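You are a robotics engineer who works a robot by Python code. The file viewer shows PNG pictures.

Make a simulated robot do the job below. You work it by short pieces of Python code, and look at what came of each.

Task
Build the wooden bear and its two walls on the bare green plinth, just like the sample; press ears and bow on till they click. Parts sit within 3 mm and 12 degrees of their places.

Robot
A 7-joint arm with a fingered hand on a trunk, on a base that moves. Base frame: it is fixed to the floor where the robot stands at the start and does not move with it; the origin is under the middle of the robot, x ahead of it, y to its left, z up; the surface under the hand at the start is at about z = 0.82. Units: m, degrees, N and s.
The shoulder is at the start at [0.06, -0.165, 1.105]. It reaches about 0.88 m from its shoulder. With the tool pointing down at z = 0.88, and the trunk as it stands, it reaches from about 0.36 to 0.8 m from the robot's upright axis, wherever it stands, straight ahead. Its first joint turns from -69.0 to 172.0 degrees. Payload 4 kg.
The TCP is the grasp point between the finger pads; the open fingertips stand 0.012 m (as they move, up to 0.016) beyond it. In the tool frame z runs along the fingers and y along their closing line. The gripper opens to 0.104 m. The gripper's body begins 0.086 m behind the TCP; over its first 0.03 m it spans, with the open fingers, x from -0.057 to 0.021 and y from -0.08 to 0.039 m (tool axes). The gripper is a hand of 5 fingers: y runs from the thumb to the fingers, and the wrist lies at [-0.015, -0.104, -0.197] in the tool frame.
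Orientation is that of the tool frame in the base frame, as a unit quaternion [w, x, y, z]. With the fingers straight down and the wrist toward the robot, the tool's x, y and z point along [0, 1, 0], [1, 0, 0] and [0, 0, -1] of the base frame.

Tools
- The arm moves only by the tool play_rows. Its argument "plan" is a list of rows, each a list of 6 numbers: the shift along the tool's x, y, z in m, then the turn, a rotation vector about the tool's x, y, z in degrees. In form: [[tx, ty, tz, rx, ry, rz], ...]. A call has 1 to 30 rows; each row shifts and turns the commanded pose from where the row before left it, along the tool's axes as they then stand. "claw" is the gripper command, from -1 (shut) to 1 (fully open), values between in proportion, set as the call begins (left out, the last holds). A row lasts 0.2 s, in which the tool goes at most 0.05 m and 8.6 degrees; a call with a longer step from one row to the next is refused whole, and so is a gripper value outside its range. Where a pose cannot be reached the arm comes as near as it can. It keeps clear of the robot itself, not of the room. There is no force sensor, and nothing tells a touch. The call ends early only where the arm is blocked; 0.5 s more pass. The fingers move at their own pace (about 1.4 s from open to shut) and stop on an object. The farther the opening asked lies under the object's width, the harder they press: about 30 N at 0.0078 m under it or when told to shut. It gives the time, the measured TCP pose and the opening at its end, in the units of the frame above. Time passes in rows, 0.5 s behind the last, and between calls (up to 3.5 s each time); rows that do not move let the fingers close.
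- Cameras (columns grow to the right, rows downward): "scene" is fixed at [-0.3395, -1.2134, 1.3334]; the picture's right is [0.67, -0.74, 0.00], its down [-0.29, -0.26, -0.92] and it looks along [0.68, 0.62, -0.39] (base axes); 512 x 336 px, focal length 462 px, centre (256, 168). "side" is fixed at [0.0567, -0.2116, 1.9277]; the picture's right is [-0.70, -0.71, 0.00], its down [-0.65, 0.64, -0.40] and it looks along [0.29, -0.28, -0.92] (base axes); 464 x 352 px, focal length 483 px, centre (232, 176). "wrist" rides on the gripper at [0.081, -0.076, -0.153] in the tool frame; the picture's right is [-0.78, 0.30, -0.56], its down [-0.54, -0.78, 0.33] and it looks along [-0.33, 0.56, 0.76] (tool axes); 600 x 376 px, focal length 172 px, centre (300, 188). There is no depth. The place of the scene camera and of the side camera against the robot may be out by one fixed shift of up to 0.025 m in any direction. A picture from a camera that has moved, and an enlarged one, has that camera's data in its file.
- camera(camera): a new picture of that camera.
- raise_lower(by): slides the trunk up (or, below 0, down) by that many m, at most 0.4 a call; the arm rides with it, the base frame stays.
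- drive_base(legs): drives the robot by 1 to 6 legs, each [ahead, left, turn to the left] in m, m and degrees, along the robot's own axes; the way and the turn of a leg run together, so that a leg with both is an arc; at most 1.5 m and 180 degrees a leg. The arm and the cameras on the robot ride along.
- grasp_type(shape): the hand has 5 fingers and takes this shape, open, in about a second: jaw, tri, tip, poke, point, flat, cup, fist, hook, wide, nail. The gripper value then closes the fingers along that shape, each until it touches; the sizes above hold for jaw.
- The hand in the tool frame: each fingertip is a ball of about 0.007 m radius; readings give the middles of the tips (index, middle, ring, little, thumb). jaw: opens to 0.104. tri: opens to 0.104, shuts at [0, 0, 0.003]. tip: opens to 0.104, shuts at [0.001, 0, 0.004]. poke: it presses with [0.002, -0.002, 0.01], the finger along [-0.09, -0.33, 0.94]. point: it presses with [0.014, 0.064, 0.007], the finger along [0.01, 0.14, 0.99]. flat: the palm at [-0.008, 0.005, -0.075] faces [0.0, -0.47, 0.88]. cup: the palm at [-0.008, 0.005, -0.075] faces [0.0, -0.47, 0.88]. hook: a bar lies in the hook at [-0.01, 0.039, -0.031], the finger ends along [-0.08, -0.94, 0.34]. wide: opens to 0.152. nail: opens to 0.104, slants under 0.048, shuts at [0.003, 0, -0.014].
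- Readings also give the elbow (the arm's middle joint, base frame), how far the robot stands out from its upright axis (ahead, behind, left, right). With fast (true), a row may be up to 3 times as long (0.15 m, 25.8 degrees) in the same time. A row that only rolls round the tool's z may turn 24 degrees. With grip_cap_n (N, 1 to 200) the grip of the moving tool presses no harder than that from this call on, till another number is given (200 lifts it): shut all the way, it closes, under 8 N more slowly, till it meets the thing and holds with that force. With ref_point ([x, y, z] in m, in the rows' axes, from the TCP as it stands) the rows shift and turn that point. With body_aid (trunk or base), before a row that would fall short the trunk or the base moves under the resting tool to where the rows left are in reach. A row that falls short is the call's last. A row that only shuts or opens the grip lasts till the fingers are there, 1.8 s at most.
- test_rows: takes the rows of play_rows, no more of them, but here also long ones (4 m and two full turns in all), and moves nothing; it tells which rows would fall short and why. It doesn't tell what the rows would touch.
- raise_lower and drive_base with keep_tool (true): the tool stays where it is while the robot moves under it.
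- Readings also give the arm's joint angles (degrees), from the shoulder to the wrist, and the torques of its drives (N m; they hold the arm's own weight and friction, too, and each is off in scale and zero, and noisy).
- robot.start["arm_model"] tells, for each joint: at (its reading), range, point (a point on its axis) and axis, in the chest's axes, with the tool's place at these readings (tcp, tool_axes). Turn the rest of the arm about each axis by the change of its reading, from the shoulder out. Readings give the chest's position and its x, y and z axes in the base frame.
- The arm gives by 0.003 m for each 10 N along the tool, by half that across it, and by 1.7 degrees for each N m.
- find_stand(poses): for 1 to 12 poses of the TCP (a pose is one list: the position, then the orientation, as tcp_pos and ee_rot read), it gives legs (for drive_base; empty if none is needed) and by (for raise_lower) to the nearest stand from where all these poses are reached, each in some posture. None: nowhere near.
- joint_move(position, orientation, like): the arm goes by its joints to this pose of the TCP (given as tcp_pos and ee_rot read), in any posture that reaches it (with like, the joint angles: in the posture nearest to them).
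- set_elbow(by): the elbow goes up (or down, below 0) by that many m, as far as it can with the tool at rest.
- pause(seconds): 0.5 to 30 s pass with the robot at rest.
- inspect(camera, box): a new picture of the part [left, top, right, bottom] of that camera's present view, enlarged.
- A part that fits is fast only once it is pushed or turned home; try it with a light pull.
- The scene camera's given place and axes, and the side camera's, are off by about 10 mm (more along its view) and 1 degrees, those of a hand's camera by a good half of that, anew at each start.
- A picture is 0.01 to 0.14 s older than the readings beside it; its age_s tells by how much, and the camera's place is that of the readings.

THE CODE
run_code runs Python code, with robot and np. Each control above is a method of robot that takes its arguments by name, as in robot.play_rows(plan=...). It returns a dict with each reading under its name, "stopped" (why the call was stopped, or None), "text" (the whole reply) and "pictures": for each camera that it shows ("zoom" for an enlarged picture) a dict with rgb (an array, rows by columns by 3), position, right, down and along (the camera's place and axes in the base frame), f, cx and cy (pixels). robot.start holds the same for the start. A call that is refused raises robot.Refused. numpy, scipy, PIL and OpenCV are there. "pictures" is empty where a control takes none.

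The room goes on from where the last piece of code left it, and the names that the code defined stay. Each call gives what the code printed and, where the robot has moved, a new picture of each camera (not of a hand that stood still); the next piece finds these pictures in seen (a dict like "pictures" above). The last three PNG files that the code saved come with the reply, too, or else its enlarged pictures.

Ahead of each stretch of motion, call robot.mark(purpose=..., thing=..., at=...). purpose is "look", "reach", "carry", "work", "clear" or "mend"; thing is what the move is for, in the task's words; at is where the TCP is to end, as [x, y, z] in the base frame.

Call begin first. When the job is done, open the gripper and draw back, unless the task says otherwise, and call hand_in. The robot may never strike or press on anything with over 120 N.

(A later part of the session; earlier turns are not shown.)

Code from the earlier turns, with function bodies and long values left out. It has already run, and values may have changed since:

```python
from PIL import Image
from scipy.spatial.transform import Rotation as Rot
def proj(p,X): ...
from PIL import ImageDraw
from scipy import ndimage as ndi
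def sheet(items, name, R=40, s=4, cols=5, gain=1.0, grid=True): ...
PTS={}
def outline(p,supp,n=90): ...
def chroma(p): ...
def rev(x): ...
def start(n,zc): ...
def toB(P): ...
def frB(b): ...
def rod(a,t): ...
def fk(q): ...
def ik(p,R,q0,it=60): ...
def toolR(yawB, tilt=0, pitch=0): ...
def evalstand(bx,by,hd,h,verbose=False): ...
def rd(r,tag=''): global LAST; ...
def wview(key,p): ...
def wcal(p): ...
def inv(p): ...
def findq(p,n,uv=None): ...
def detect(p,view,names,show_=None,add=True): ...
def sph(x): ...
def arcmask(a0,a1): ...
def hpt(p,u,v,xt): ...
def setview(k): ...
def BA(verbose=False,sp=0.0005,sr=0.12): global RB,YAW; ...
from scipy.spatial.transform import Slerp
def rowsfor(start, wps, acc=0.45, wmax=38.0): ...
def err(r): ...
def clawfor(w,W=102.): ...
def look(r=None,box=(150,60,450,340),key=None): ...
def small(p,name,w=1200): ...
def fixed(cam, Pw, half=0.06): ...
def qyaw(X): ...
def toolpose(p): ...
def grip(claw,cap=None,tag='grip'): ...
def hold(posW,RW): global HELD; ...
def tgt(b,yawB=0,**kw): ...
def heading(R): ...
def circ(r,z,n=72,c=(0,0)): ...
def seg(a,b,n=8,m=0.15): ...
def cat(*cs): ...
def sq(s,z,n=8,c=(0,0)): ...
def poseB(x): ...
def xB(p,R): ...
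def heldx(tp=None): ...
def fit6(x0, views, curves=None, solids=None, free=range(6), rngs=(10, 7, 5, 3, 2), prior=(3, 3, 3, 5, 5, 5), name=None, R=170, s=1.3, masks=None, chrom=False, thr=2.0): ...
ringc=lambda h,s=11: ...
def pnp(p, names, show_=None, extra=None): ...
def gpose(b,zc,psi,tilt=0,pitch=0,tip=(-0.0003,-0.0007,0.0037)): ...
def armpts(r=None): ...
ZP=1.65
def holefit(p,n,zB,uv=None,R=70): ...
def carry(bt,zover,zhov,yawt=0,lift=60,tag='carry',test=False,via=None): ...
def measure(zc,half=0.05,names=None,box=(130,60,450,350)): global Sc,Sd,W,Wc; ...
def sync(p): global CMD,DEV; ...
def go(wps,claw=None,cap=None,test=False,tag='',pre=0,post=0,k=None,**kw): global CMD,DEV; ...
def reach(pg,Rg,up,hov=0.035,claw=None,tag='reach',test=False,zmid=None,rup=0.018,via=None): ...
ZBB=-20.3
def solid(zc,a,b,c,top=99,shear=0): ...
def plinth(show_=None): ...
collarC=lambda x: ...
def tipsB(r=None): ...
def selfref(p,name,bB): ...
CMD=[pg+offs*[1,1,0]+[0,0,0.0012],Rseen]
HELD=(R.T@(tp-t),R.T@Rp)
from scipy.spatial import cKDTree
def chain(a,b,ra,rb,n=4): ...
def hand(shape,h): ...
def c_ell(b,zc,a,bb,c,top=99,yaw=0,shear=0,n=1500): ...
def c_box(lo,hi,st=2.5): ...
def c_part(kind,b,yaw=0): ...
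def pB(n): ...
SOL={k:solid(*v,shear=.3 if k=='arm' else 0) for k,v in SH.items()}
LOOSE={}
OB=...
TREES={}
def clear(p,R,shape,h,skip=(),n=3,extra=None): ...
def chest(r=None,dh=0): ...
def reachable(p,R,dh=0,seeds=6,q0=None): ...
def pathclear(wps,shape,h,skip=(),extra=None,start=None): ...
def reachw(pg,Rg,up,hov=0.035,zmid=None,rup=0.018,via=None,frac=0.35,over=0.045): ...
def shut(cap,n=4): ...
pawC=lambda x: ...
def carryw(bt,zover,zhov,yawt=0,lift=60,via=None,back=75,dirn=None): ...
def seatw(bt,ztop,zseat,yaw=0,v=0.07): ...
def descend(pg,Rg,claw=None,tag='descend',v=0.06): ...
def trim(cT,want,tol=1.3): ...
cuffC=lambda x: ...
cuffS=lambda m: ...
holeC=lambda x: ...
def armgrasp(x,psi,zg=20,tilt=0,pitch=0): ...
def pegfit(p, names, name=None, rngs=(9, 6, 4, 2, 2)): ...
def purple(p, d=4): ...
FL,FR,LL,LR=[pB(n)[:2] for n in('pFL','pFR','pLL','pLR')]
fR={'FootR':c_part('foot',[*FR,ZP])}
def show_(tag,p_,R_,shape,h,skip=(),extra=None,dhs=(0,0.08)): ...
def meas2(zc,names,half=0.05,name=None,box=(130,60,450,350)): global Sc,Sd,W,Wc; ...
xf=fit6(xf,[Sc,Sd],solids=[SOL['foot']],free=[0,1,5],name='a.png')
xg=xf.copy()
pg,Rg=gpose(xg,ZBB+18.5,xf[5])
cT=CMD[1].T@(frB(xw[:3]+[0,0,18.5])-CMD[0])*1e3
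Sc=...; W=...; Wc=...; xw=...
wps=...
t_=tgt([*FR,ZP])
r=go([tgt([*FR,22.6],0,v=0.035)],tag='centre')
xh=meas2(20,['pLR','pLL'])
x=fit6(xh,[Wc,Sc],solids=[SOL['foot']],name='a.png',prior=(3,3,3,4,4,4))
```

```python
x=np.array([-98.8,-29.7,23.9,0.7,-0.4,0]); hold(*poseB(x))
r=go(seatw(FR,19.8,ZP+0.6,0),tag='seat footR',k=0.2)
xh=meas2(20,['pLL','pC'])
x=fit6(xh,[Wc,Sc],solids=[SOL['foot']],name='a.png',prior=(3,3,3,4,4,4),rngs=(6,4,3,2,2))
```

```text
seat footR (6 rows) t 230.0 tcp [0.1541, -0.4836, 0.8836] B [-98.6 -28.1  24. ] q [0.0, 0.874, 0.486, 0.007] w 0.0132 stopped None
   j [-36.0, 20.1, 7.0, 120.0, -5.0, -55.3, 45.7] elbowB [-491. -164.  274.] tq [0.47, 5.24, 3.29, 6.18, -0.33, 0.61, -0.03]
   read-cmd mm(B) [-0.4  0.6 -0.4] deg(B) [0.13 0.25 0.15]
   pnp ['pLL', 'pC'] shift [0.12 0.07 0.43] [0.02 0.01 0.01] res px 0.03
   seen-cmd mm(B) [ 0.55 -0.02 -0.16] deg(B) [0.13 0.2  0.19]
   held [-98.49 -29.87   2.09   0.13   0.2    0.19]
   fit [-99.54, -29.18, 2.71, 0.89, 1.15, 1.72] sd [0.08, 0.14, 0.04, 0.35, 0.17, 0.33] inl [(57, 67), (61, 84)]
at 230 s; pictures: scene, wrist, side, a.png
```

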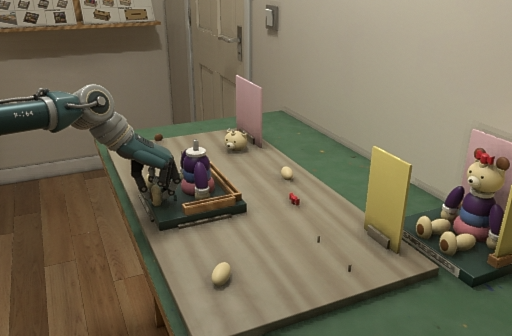

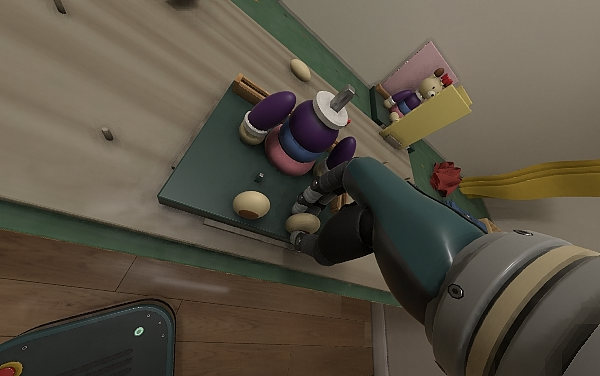

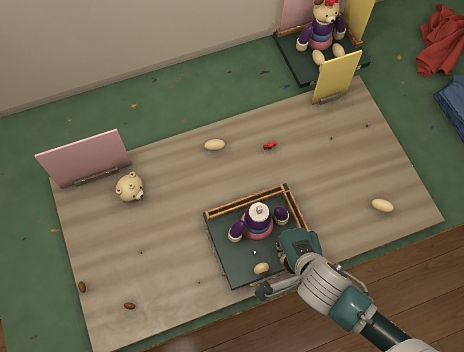

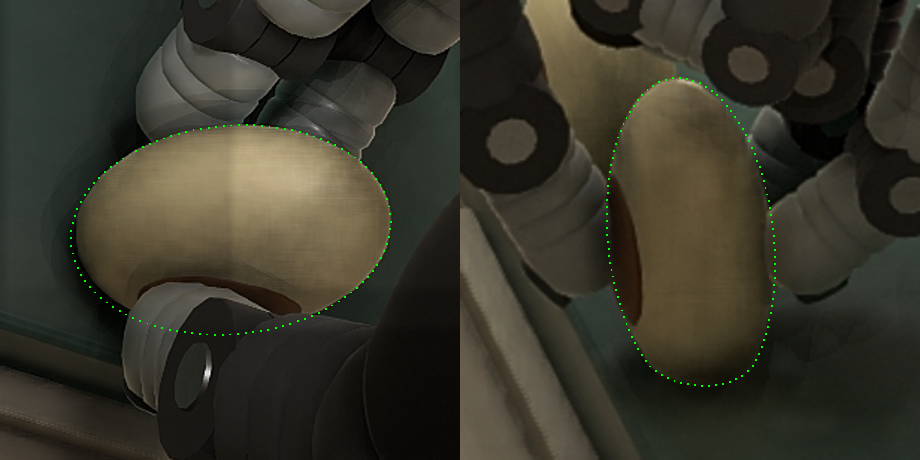

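```python
robot.mark(purpose='clear',thing='foot',at=(CMD[0]+[0,0,0.05]).round(4).tolist())
r=grip(clawfor(32))
OB.update(fR)
LG={}
for n in('leg1','leg2'):
    xg=LOOSE[n][1].copy(); Sc=fixed('scene',frB(xg[:3]+[0,0,12]),0.05); Sd=fixed('side',frB(xg[:3]+[0,0,12]),0.05)
    LG[n]=fit6(xg,[Sc,Sd],solids=[SOL['leg']],free=[0,1,5],name=n+'.png')
def longrows(poses,start=None):
    p,R=start or CMD; rows=[]
    for q,Q in poses:
        rows.append(np.r_[R.T@(q-p),np.degrees(Rot.from_matrix(R.T@Q).as_rotvec())].round(5).tolist()); p,R=q,Q
    return rows
def ltest(poses):
    r=robot.test_rows(plan=longrows(poses)); print('  ',r['text'].split('\nfingertips')[0]); return r
up=lambda P,h:(P[0]+[0,0,h],P[1])
g1=gpose(LG['leg1'],ZBB+12.5,LG['leg1'][5]-90,-5); g2=gpose(LG['leg2'],ZBB+12.5,LG['leg2'][5]-90,-5)
for ps in(-90,-100):
  for nm_,L_ in(('LL',LL),('LR',LR)):
    pl=gpose(L_,ZP+12.5,ps,-5); print(ps,nm_)
    ltest([up(CMD,0.06),up(g1,0.07),g1,up(g1,0.09),up(pl,0.06),pl])
```

```text
grip t 231.6 tcp [0.1539, -0.4833, 0.8836] B [-98.9 -27.9  24. ] q [-0.001, 0.875, 0.485, 0.006] w 0.0302 stopped None
   j [-36.0, 20.1, 7.0, 120.0, -5.0, -55.4, 45.7] elbowB [-491. -164.  274.] tq [-0.21, 6.64, 3.85, 6.13, -0.36, 0.51, -0.08]
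   read-cmd mm(B) [-1.2  0.8 -0.3] deg(B) [-0.01  0.22 -0.2 ]
   tips [[8.1, 24.4, 5.0], [-9.1, 22.1, 4.2], [-25.4, -7.2, -56.6], [-36.0, -8.1, -62.8], [-0.5, -24.7, 3.5]]
   fit [-57.19, -295.57, -20.3, 0.0, 0.0, 49.08] sd [0.04, 0.06, 0.2] inl [(86, 89), (86, 90)]
   fit [232.76, 15.92, -20.3, 0.0, 0.0, 76.02] sd [0.05, 0.07, 0.28] inl [(77, 81), (82, 90)]
-90 LL
   every row is in reach
-90 LR
   every row is in reach
-100 LL
   every row is in reach
-100 LR
   every row is in reach
at 232 s; pictures: scene, wrist, side, leg1.png, leg2.png
```

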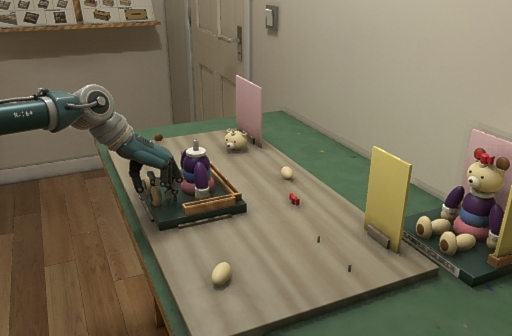

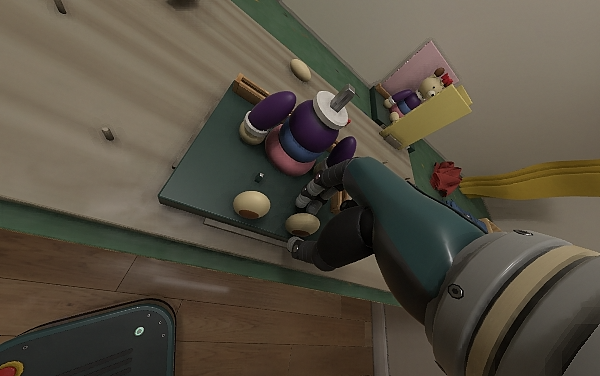

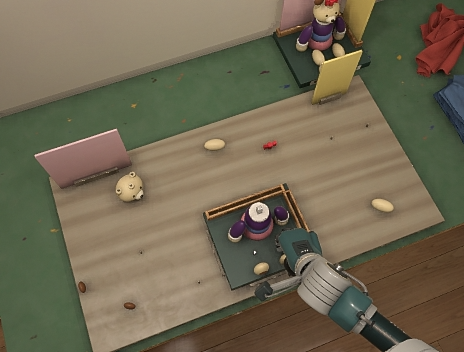

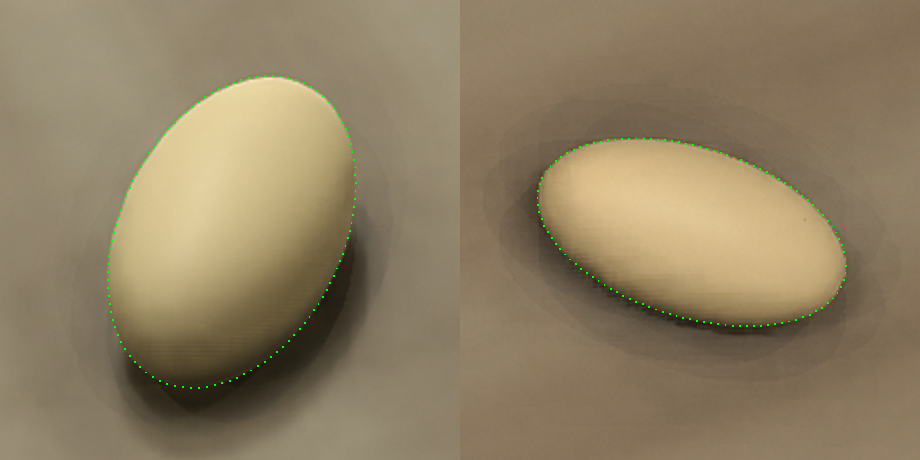

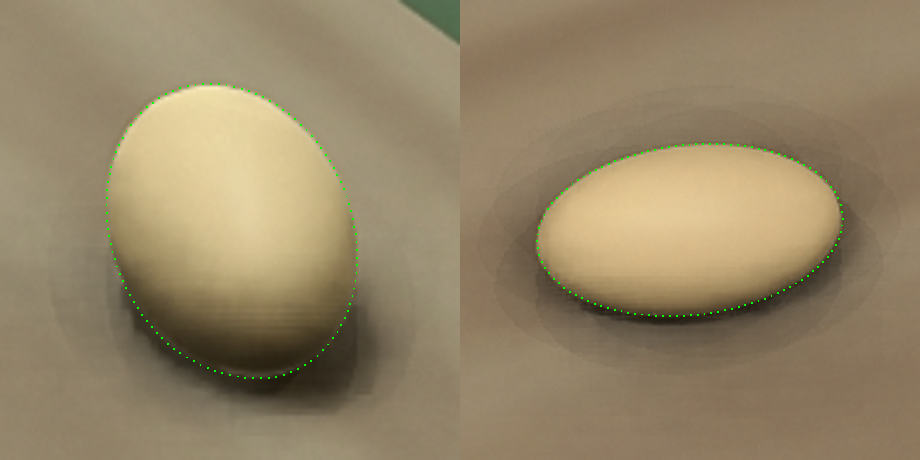

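```python
xg=LG['leg1']; pg,Rg=gpose(xg,ZBB+13,xg[5]-90,-5)
wps=reachw(pg,Rg,0.048,hov=0.035,zmid=75,over=0.025,frac=0.3,rup=0.015)
pathclear(wps,'tri',23)
robot.mark(purpose='reach',thing='leg',at=pg.round(4).tolist())
r=go(wps,tag='to leg1')
W=look(); Wc=pnp(W,[]); sync(Wc)
xw=fit6(xg,[Wc],solids=[SOL['leg']],free=[0,1],name='a.png')
Sc=fixed('scene',frB([*FR,22]),0.05); Sd=fixed('side',frB([*FR,22]),0.05)
x=fit6([*FR,ZP,0,0,0],[Sc,Sd],solids=[SOL['foot']],name='b.png',prior=(1,1,2,2,2,4),rngs=(5,3,2,2))
```

```text
path [('FootR', (2.4, np.float64(0.0))), ('pLR', (2.7, np.float64(0.0))), ('pFR', (10.5, np.float64(0.0))), ('plinth', (11.5, np.float64(0.0))), ('leg1', (20.7, np.float64(10.0)))]
to leg1 (11 rows) t 234.2 tcp [0.0865, -0.7457, 0.8921] B [ -58.6 -295.8   32.5] q [0.007, 0.973, 0.225, -0.044] w 0.0302 stopped None
   j [-35.3, 29.9, 32.4, 99.5, 9.5, -58.9, 51.3] elbowB [-453. -214.  293.] tq [0.24, 11.08, 6.45, 4.16, -0.61, 0.48, -0.11]
   read-cmd mm(B) [-2.3 -0.2  1.2] deg(B) [ 0.16  0.33 -0.09]
   pnp [] shift [0. 0. 0.] [0. 0. 0.] res px None
   seen-cmd mm(B) [-2.05 -0.71  0.21] deg(B) [ 0.18  0.25 -0.  ]
   fit [-56.36, -296.68, -20.3, 0.0, 0.0, 49.08] sd [0.03, 0.05] inl [(68, 87)]
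   fit [-99.62, -29.61, 1.71, -0.3, 0.27, -0.13] sd [0.11, 0.21, 0.08, 0.62, 0.28, 0.49] inl [(71, 90), (82, 90)]
at 234 s; pictures: scene, wrist, side, a.png, b.png
```

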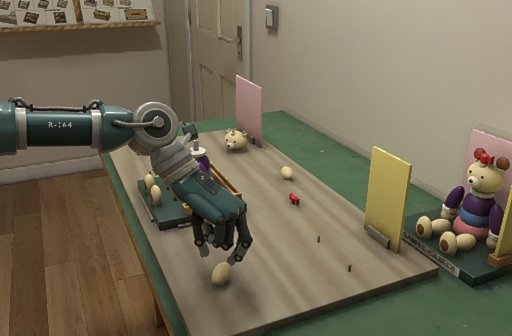

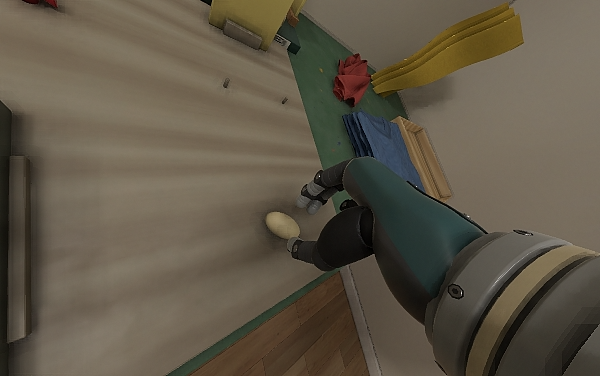

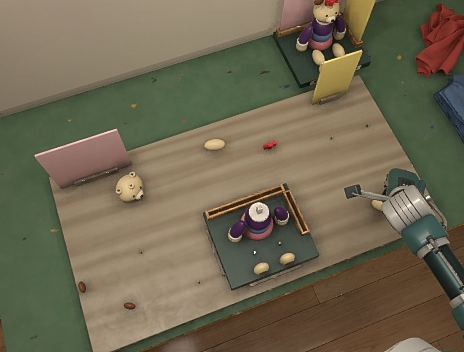

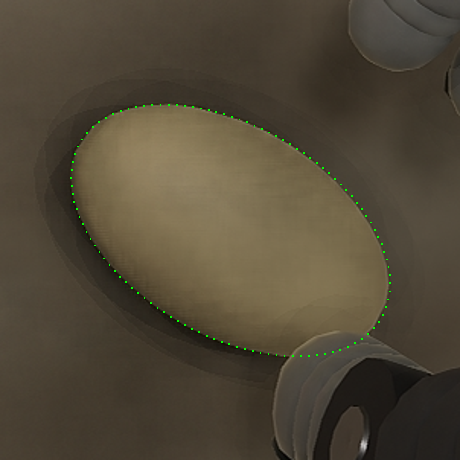

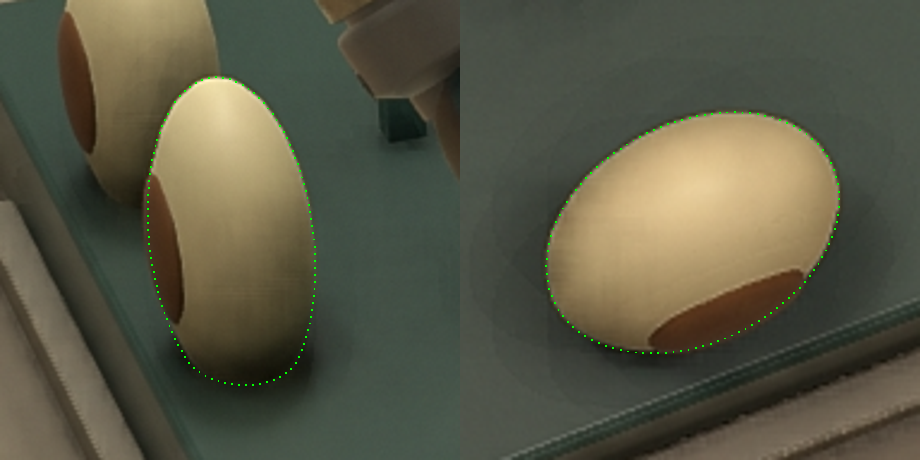

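```python
def pick_desc(xf,xw,kind,zg,psi,tilt,claw,wt=0.6,tip=(-0.0003,-0.0007,0.0037),v=0.07):
    global W,Wc
    xg=xf.copy(); xg[:2]=wt*xw[:2]+(1-wt)*xf[:2]
    pg,Rg=gpose(xg,ZBB+zg,psi,tilt,tip=tip)
    r=descend(pg,Rg,v=v,claw=claw)
    W=look(); Wc=pnp(W,[]); sync(Wc)
    xw=fit6(xg,[Wc],solids=[SOL[kind]],free=[0,1],name='a.png')
    cT=CMD[1].T@(frB(xw[:3]+[0,0,zg])-CMD[0])*1e3; d=cT-np.array(tip)*1e3; print('off in tool',d.round(2)); print((np.array(r['fingertips'])*1e3).round(1)[[0,1,4]].tolist())
    return xw,d
xw,d=pick_desc(xg,xw,'leg',13,xg[5]-90,-5,clawfor(44),v=0.06)
if np.abs(d).max()<2.3:
    r=shut(8,4)
    W=look(); Wc=pnp(W,[]); sync(Wc)
    Sc=fixed('scene',frB(xg[:3]+[0,0,12]),0.05)
    xw=fit6(xw,[Wc],solids=[SOL['leg']],name='a.png',prior=(3,3,1,2,2,4))
    xs=fit6(xg,[Sc],solids=[SOL['leg']],name='b.png',prior=(2,2,.3,1,1,3))
```

```text
descend (5 rows) t 235.5 tcp [0.0889, -0.7469, 0.8563] B [ -55.9 -296.    -3.3] q [0.012, 0.973, 0.226, -0.043] w 0.0407 stopped None
   j [-31.8, 28.3, 29.5, 93.1, 5.5, -54.2, 51.9] elbowB [-444. -200.  283.] tq [0.28, 12.14, 6.09, 4.44, -0.38, 0.37, -0.12]
   read-cmd mm(B) [-0.2  0.3  0.4] deg(B) [-0.23 -0.1   0.05]
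   pnp [] shift [0. 0. 0.] [0. 0. 0.] res px None
   seen-cmd mm(B) [ 0.16 -0.07  0.14] deg(B) [-0.31 -0.07  0.05]
   fit [-57.11, -296.06, -20.3, 0.0, 0.0, 49.08] sd [0.03, 0.05] inl [(66, 89)]
off in tool [-0.17 -0.62  0.15]
[[7.3, 30.5, 4.3], [-9.4, 28.8, 3.5], [0.5, -29.7, 3.2]]
shut t 237.6 tcp [0.0889, -0.7466, 0.8559] B [ -56.  -295.7   -3.7] q [0.012, 0.973, 0.226, -0.043] w 0.0217 stopped None
   j [-31.7, 28.3, 29.5, 93.1, 5.4, -54.1, 51.9] elbowB [-443. -197.  279.] tq [-0.05, 11.7, 5.91, 4.89, -0.47, 0.39, -0.11]
   read-cmd mm(B) [-0.4  0.6 -0.1] deg(B) [ 0.08 -0.03 -0.01]
   tips [[8.5, 15.5, 4.2], [-8.2, 17.9, 2.7], [0.3, -20.1, 2.9]]
   pnp [] shift [0. 0. 0.] [0. 0. 0.] res px None
   seen-cmd mm(B) [-0.1   0.28 -0.4 ] deg(B) [-0.   -0.01 -0.  ]
   fit [-57.22, -297.58, -20.74, -0.57, -0.08, 54.06] sd [0.23, 0.32, 0.39, 0.67, 1.15, 0.25] inl [(72, 76)]
   fit [-58.11, -296.07, -20.31, -0.46, 4.44, 54.32] sd [0.38, 0.37, 0.18, 1.36, 1.83, 0.4] inl [(57, 65)]
at 238 s; pictures: scene, wrist, side, a.png, b.png
```

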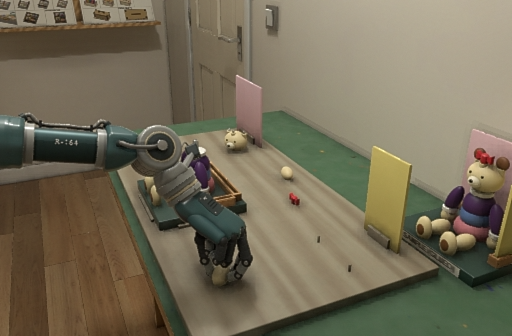

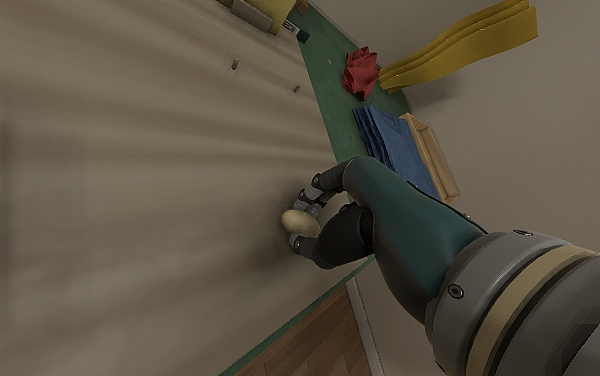

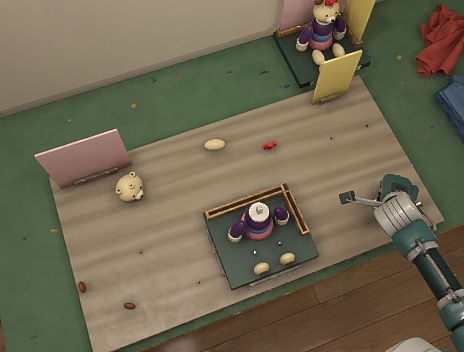

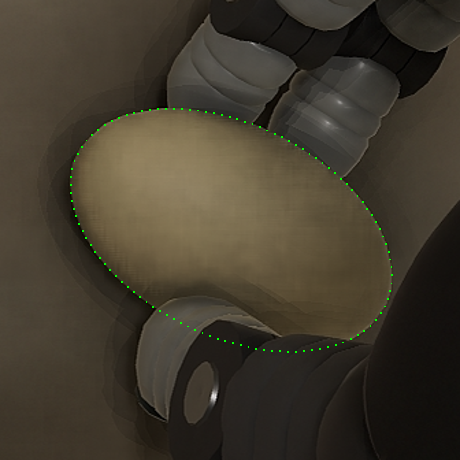

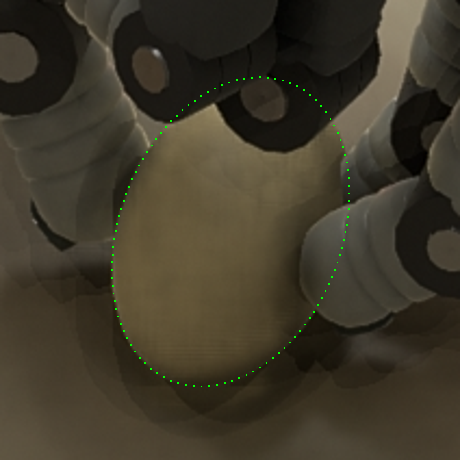

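```python
xw[3:5]=0; xw[5]=54.1; hold(*poseB(xw)); OB.pop('leg1',None); b0=heldx()
def partclear(wps,kind,skip=()):
    rows,XX,RR=rowsfor(CMD,wps); P0=c_part(kind,[0,0,0])[::3]; out={}; sl=Slerp(np.arange(len(XX)),Rot.from_matrix(RR))
    for t in np.linspace(1,len(XX)-1,3*len(XX)):
        p=np.array([np.interp(t,np.arange(len(XX)),XX[:,k]) for k in range(3)]); R=sl(t).as_matrix(); C=toB(p+R@HELD[0]+P0@(R@HELD[1]).T*1e-3)
        for k,P in OB.items():
            if k in skip or k=='board': continue
            if id(P) not in TREES: TREES[id(P)]=(P,cKDTree(P))
            d=round(float(TREES[id(P)][1].query(C,distance_upper_bound=60)[0].min()),1)
            if d<out.get(k,(1e9,))[0]: out[k]=(d,round(float(t),1))
    print('   part',sorted(out.items(),key=lambda a:a[1][0])[:5])
wps=[dict(p=CMD[0]+[0,0,0.005],v=0.04,r=0.002),dict(p=CMD[0]+[0,0,0.06],r=0.04),tgt([-85,-110,62],15,r=0.06),tgt([-76,20,60],0,r=0.02),tgt([LL[0]+0.5,LL[1]+1,44],0,r=0.01,v=0.12),tgt([LL[0]+0.5,LL[1],27],0,v=0.06)]
pathclear(wps,'tri',18); partclear(wps,'leg'); r=go(wps,test=True)
t_=tgt([*LL,ZP]); print(clear(t_['p'],t_['R'],'tri',18,skip=('pLL',),n=4),clear(t_['p'],t_['R'],'tri',24,skip=('pLL',)))
```

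```text
path [('board', (4.4, np.float64(0.0))), ('body', (11.9, np.float64(14.0))), ('FootL', (18.8, np.float64(14.0))), ('pLL', (20.1, np.float64(14.0))), ('ArmL', (21.8, np.float64(14.0)))]
   part [('FootL', (5.6, 14.0)), ('pLL', (10.3, 14.0)), ('body', (12.6, 13.4)), ('FootR', (17.2, 9.6)), ('pFL', (17.9, 14.0))]
14 rows: every row is in reach
[(5.0, 'plinth', [9, 18, 4]), (6.8, 'body', [9, 25, -2]), (9.4, 'FootL', [-27, 9, -34]), (17.5, 'pLR', [9, 31, -7])] [(5.0, 'plinth', [9, 24, 4]), (7.2, 'body', [9, 31, -2]), (9.4, 'FootL', [-27, 9, -34])]
at 238 s; pictures: scene, wrist, side
```

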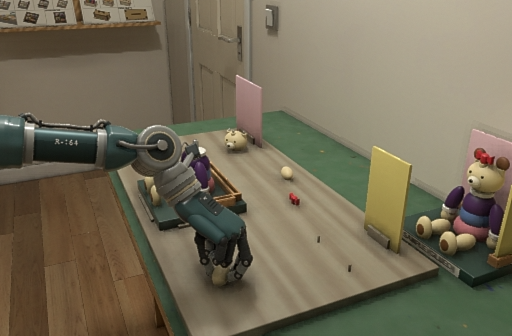

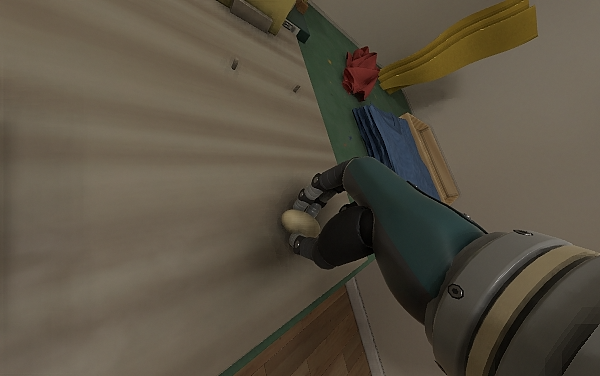

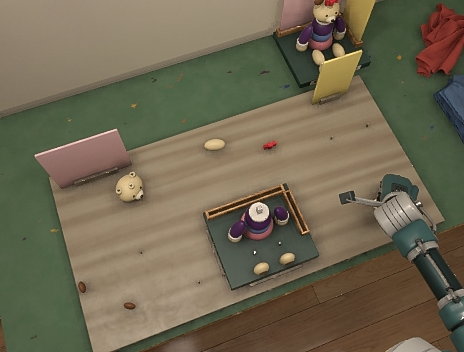

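```python
robot.mark(purpose='carry',thing='leg',at=t_['p'].round(4).tolist())
r=go(wps,tag='carry leg1',post=1)
xh=meas2(12,['pLR','pC'],name='b.png')
x=fit6(xh,[Wc,Sc,Sd],solids=[SOL['leg']],name='a.png',prior=(3,3,3,4,4,4)); small(W,'c.png',900)
```

```text
carry leg1 (15 rows) t 241.5 tcp [0.2158, -0.4446, 0.9043] B [-57.   31.9  44.7] q [-0.009, 0.97, -0.241, -0.044] w 0.0222 stopped None
   j [3.8, -5.7, 7.9, 97.7, -43.2, -114.0, 96.2] elbowB [-354.   57.  201.] tq [8.57, 1.11, -0.27, 5.74, -0.67, -0.33, -0.08]
   read-cmd mm(B) [0.3 2.2 0.9] deg(B) [ 0.05 -0.05  0.04]
   pnp ['pLR', 'pC'] shift [-0.21 -0.52 -0.23] [ 0.19 -0.27  0.05] res px 0.45
   seen-cmd mm(B) [1.33 0.65 0.45] deg(B) [-0.   -0.4   0.27]
   held [-58.02  30.67  27.43  -0.    -0.4    0.27]
   fit [-56.19, 30.68, 29.2, -5.0, -2.26, 0.31] sd [0.08, 0.25, 0.06, 1.15, 0.29, 0.21] inl [(55, 61), (55, 79), (14, 24)]
at 242 s; pictures: scene, wrist, side, b.png, a.png, c.png
```

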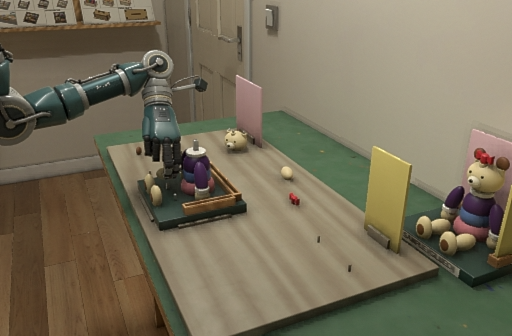

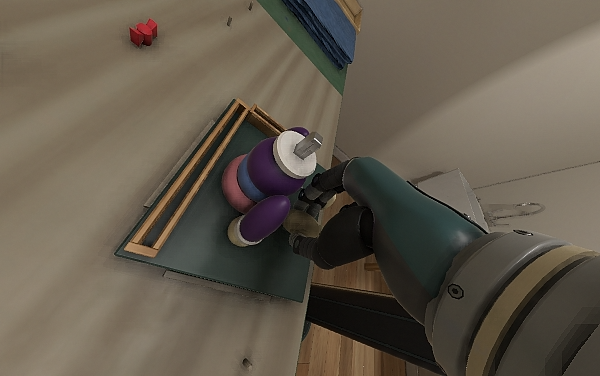

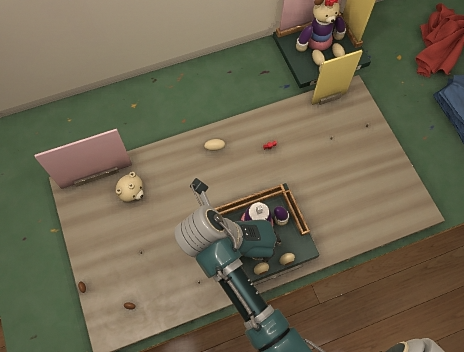

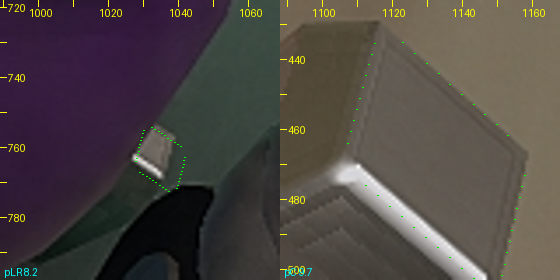

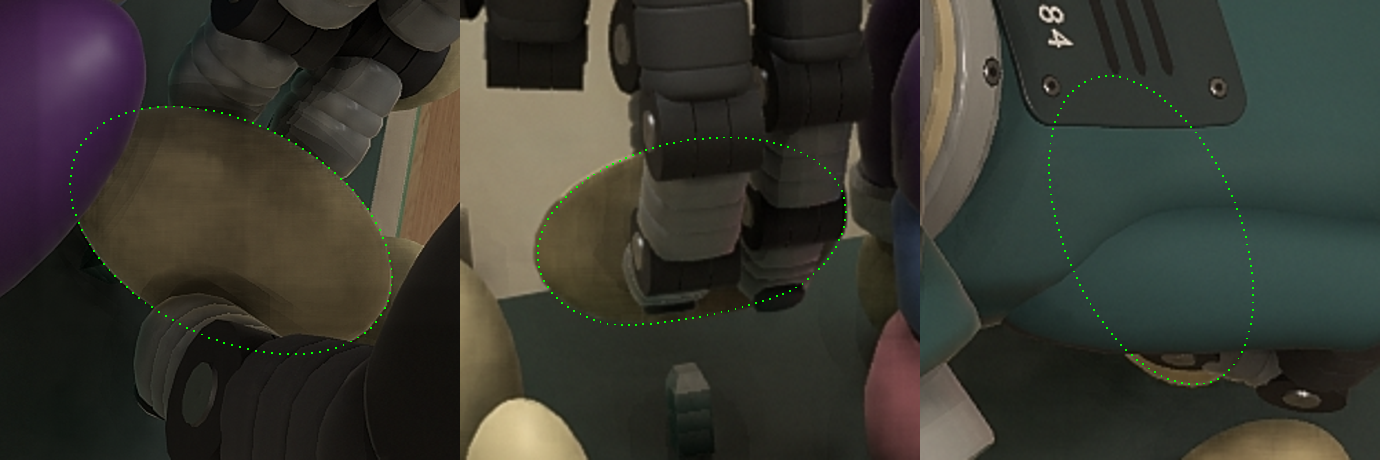

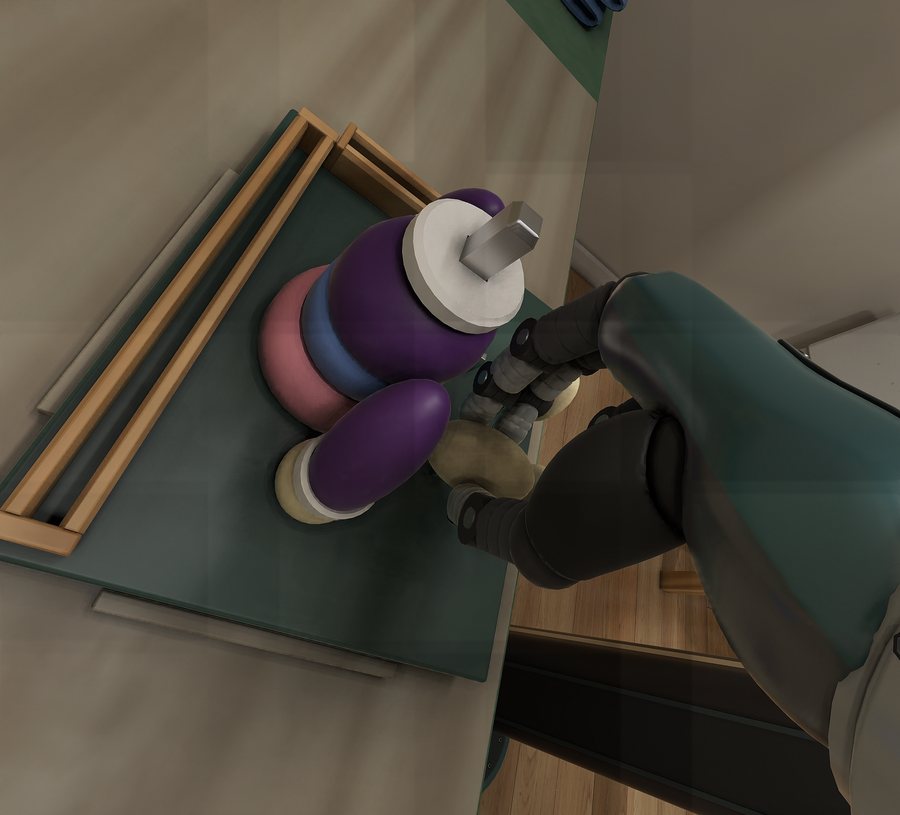

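```python
PTS['sAR']=frB([149.45,-365.03,ZBB+14]); PTS['sFR']=frB([149.33,-265.06,ZBB+14]); PTS['sAL']=frB([-70.41,165.11,ZBB+14]); PTS['sFL']=frB([39.54,265.05,ZBB+14])
W=look(box=(130,0,450,376)); Wc=dict(W)
sheet([(W,*proj(W,PTS[n]),n,[proj(W,PTS[n])]) for n in ['pC','pLR','sAR','sFR','sAL']],'a.png',R=36,s=4.4,cols=5)
print({n:proj(W,PTS[n]).round(1) for n in ['pC','pLR','sAR','sFR','sAL']})
```

```text
{'pC': array([1128.2,  823.1]), 'pLR': array([1029.3, 1118. ]), 'sAR': array([732.,   9.]), 'sFR': array([601.6,  98.2]), 'sAL': array([ 717. , 2213.6])}
at 242 s; pictures: a.png
```

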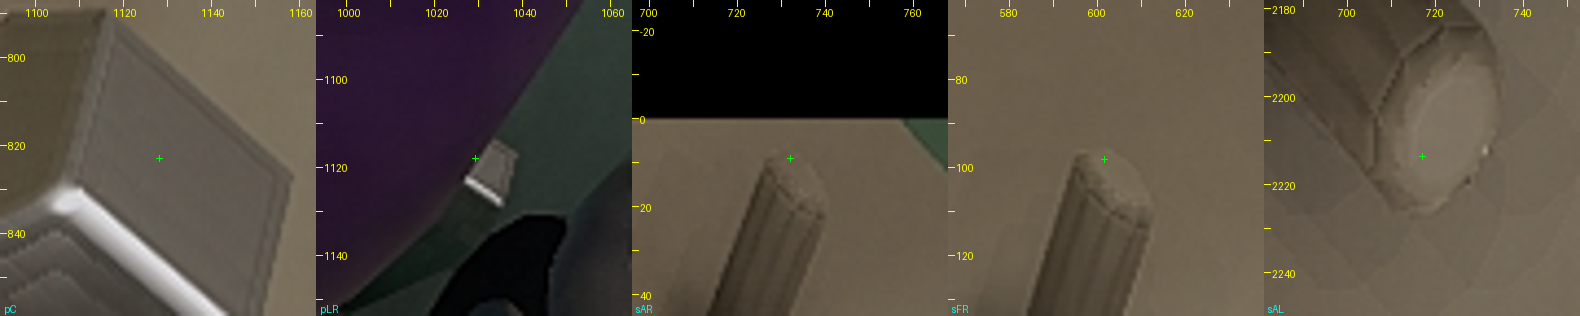

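```python
ex={'pC':np.array([1132.6,828.5]),'pLR':np.array([1033.3,1121.]),'sAR':np.array([734.,13]),'sFR':np.array([604,102.5]),'sAL':np.array([723,2205.])}
Wc=pnp(W,[],extra=ex); print({n:(proj(Wc,PTS[n])-ex[n]).round(1) for n in ex}); sync(Wc); xh=heldx(); print(xh.round(2))
def beige(p,d=4):
    f=ndi.gaussian_filter(p['rgb'].astype(float),(1.2,1.2,0))
    def m(uv,N):
        g=lambda q:np.stack([ndi.map_coordinates(f[...,k],q[:,::-1].T,order=1) for k in range(3)],1)
        c=g(uv-N*(d+2)); o=g(uv+N*(d+2)); ins=(c[:,0]>c[:,2]*1.55)&(c[:,1]>c[:,2]*1.3)
        return ins
    return m
Sc=fixed('scene',frB(xh[:3]+[0,0,12]),0.05); Sd=fixed('side',frB(xh[:3]+[0,0,12]),0.05)
x=fit6(xh,[Wc,Sc,Sd],solids=[SOL['leg']],name='a.png',prior=(3,3,3,1.5,3,4),masks=[beige(Wc,8),beige(Sc),beige(Sd)])
xs=fit6(x,[Sc,Sd],solids=[SOL['leg']],name='b.png',prior=(3,3,3,1,3,.5),masks=[beige(Sc),beige(Sd)],rngs=(5,3,2,2))
```

```text
pnp ['pC', 'pLR', 'sAR', 'sFR', 'sAL'] shift [1.54 0.04 0.62] [-0.04  0.07 -0.  ] res px 2.08
{'pC': array([-0.3,  0.1]), 'pLR': array([-1.9, -2.1]), 'sAR': array([ 0.1, -0.2]), 'sFR': array([0.8, 0.1]), 'sAL': array([0.6, 0.4])}
   seen-cmd mm(B) [0.22 1.64 1.48] deg(B) [ 0.03  0.36 -0.21]
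[-5.790e+01  3.232e+01  2.892e+01  3.000e-02 -4.000e-02  7.000e-02]
   fit [-57.23, 31.22, 28.85, -5.49, 1.02, 0.35] sd [0.15, 0.41, 0.11, 1.72, 0.69, 0.26] inl [(42, 53), (29, 39), (10, 10)]
   fit [-57.18, 31.23, 28.73, -5.52, 1.22, 0.34] sd [0.16, 0.2, 0.14, 0.6, 0.63, 0.3] inl [(28, 39), (10, 10)]
at 242 s; pictures: a.png, b.png
```

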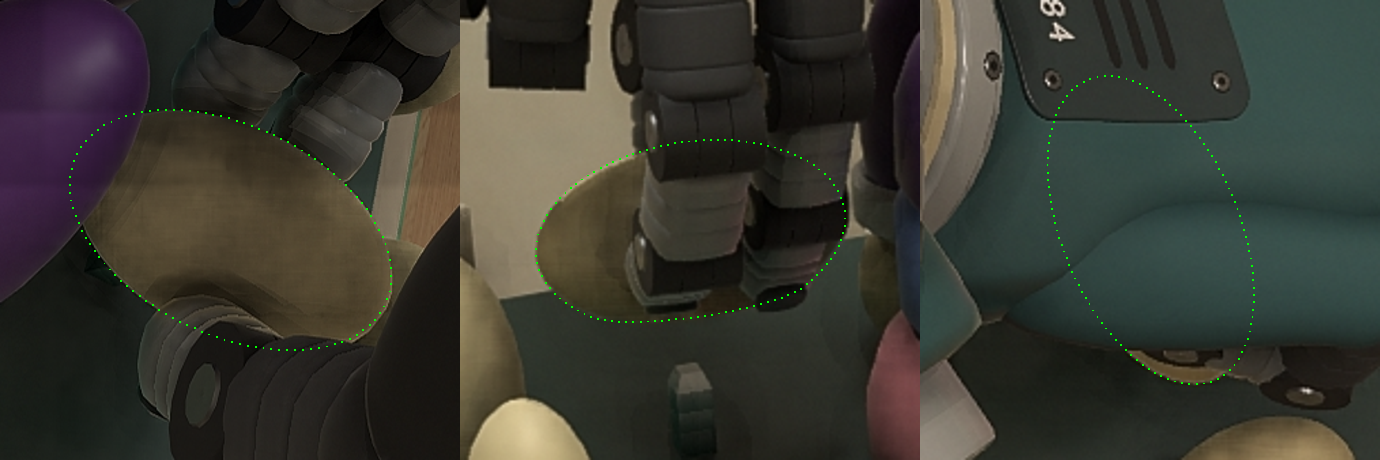

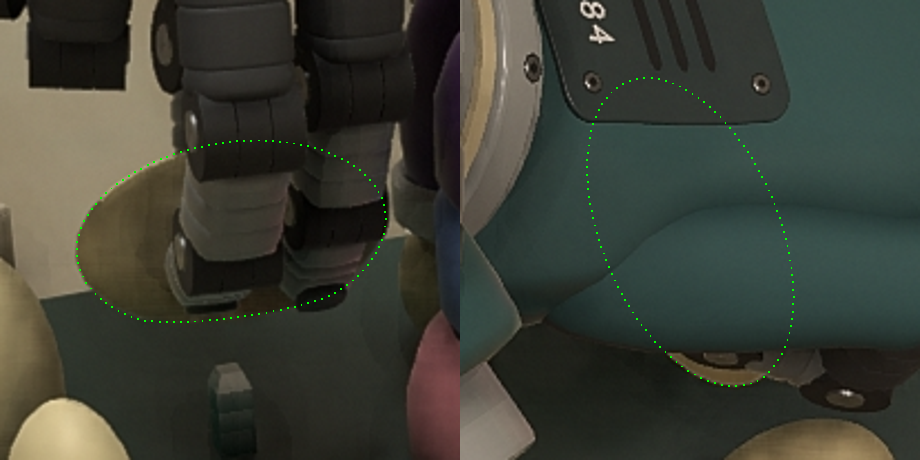

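```python
ims=[]
for roll in(0,-3,-6,-9):
    x0=x.copy(); x0[3]=roll; x0[1]=32.27+11*np.sin(np.radians(roll))
    y=fit6(x0,[Wc,Sc,Sd],solids=[SOL['leg']],free=[0,1,2,4,5],prior=(3,3,3,1.5,3,4),masks=[beige(Wc,8),beige(Sc),beige(Sd)],rngs=(5,3,2,2))
    t,Rp=poseB(y); uv,N=outline(Sc,lambda m:SOL['leg'](m@Rp)@Rp.T+t,200); c=proj(Sc,frB([-57.3,32,40])); u0,v0=int(c[0])-90,int(c[1])-55
    im=Image.fromarray((Sc['rgb']*1.8).clip(0,255).astype(np.uint8)).crop((u0,v0,u0+180,v0+110)).resize((720,440),Image.BICUBIC); d=ImageDraw.Draw(im)
    for q in (uv-[u0,v0])*4: d.point(tuple(q),fill=(255,0,0))
    d.text((5,5),str(roll)); ims.append(np.array(im))
Image.fromarray(np.concatenate([np.concatenate(ims[:2],1),np.concatenate(ims[2:],1)])).save('a.png')
```

```text
fit [-56.93, 32.49, 29.1, 0.0, -0.57, 0.33] sd [0.12, 0.06, 0.11, 0.53, 0.29] inl [(42, 51), (29, 39), (10, 10)]
   fit [-57.1, 31.79, 28.93, -3.0, 0.42, 0.39] sd [0.11, 0.05, 0.09, 0.45, 0.26] inl [(42, 54), (28, 39), (10, 10)]
   fit [-57.29, 31.09, 28.79, -6.0, 1.34, 0.35] sd [0.1, 0.05, 0.09, 0.46, 0.25] inl [(41, 51), (28, 39), (10, 10)]
   fit [-57.52, 30.36, 28.65, -9.0, 2.35, 0.3] sd [0.11, 0.05, 0.09, 0.49, 0.26] inl [(41, 52), (27, 38), (10, 10)]
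at 242 s; pictures: a.png
```

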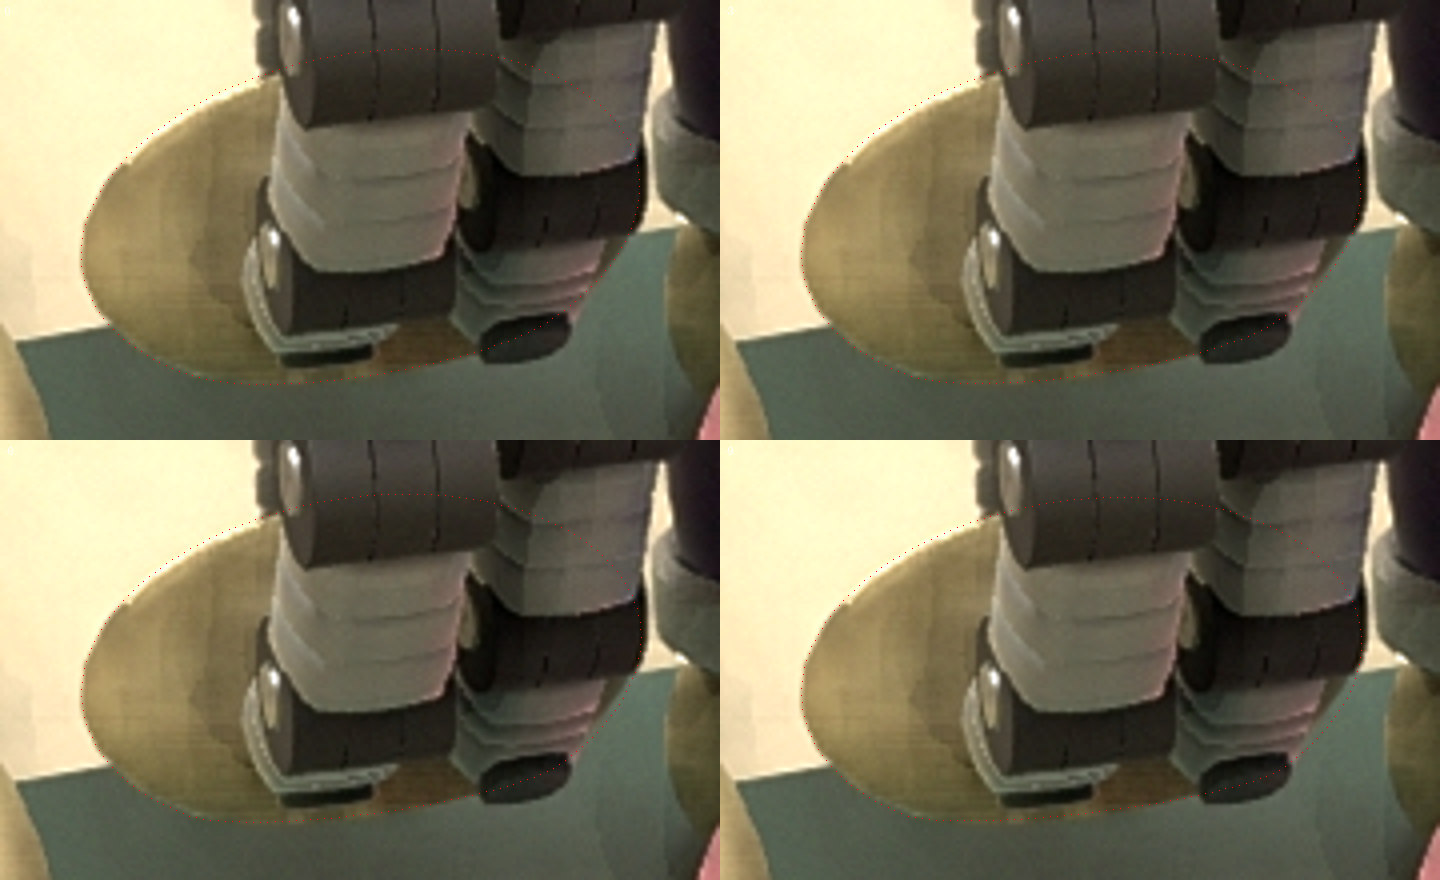

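```python
x=np.array([-57.05,32.25,29.0,-0.7,0,0.33]); hold(*poseB(x))
r=go([tgt([LL[0]+0.3,LL[1],19.8],0,v=0.035)],tag='centre')
W=look(box=(130,0,450,376))
sheet([(W,*proj(W,PTS[n]),n,[proj(W,PTS[n])]) for n in ['pC','pLR','sAR','sFR','sAL']],'b.png',R=36,s=4.4,cols=5)
print({n:proj(W,PTS[n]).round(1) for n in ['pC','pLR','sAR','sFR','sAL']})
ex=pegfit(W,['pC']); Wc=pnp(W,[],extra=ex); sync(Wc); xh=heldx(); print(xh.round(2))
Sc=fixed('scene',frB(xh[:3]+[0,0,12]),0.05); Sd=fixed('side',frB(xh[:3]+[0,0,12]),0.05)
x=fit6(xh,[Wc,Sc,Sd],solids=[SOL['leg']],free=[0,1,2,4,5],name='a.png',prior=(3,3,3,1.5,2,4),masks=[beige(Wc,8),beige(Sc),beige(Sd)],rngs=(7,5,3,2,2))
```

```text
centre (2 rows) t 242.5 tcp [0.2155, -0.446, 0.8966] B [-56.7  30.5  37. ] q [-0.012, 0.968, -0.245, -0.042] w 0.0222 stopped None
   j [3.0, -3.7, 6.6, 97.0, -39.9, -114.3, 99.1] elbowB [-354.   45.  198.] tq [8.57, 1.32, 0.1, 5.41, -0.59, -0.19, -0.07]
   read-cmd mm(B) [1.7 0.9 0.5] deg(B) [-0.33 -0.17 -0.22]
{'pC': array([1165.4,  796.5]), 'pLR': array([1046.5, 1109.7]), 'sAR': array([729.4, -34.9]), 'sFR': array([595.9,  55.1]), 'sAL': array([ 736.2, 2248. ])}
   pnp ['pC'] shift [ 0.13  0.22 -0.43] [-0.01 -0.01 -0.  ] res px 0.02
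   seen-cmd mm(B) [0.72 0.33 0.01] deg(B) [-0.32 -0.2  -0.15]
[-58.89  30.27  19.8   -0.32  -0.2   -0.15]
   fit [-58.63, 30.77, 20.57, -0.32, -0.93, -1.03] sd [0.08, 0.05, 0.08, 0.38, 0.23] inl [(46, 47), (23, 35), (9, 9)]
at 243 s; pictures: scene, wrist, side, b.png, a.png
```

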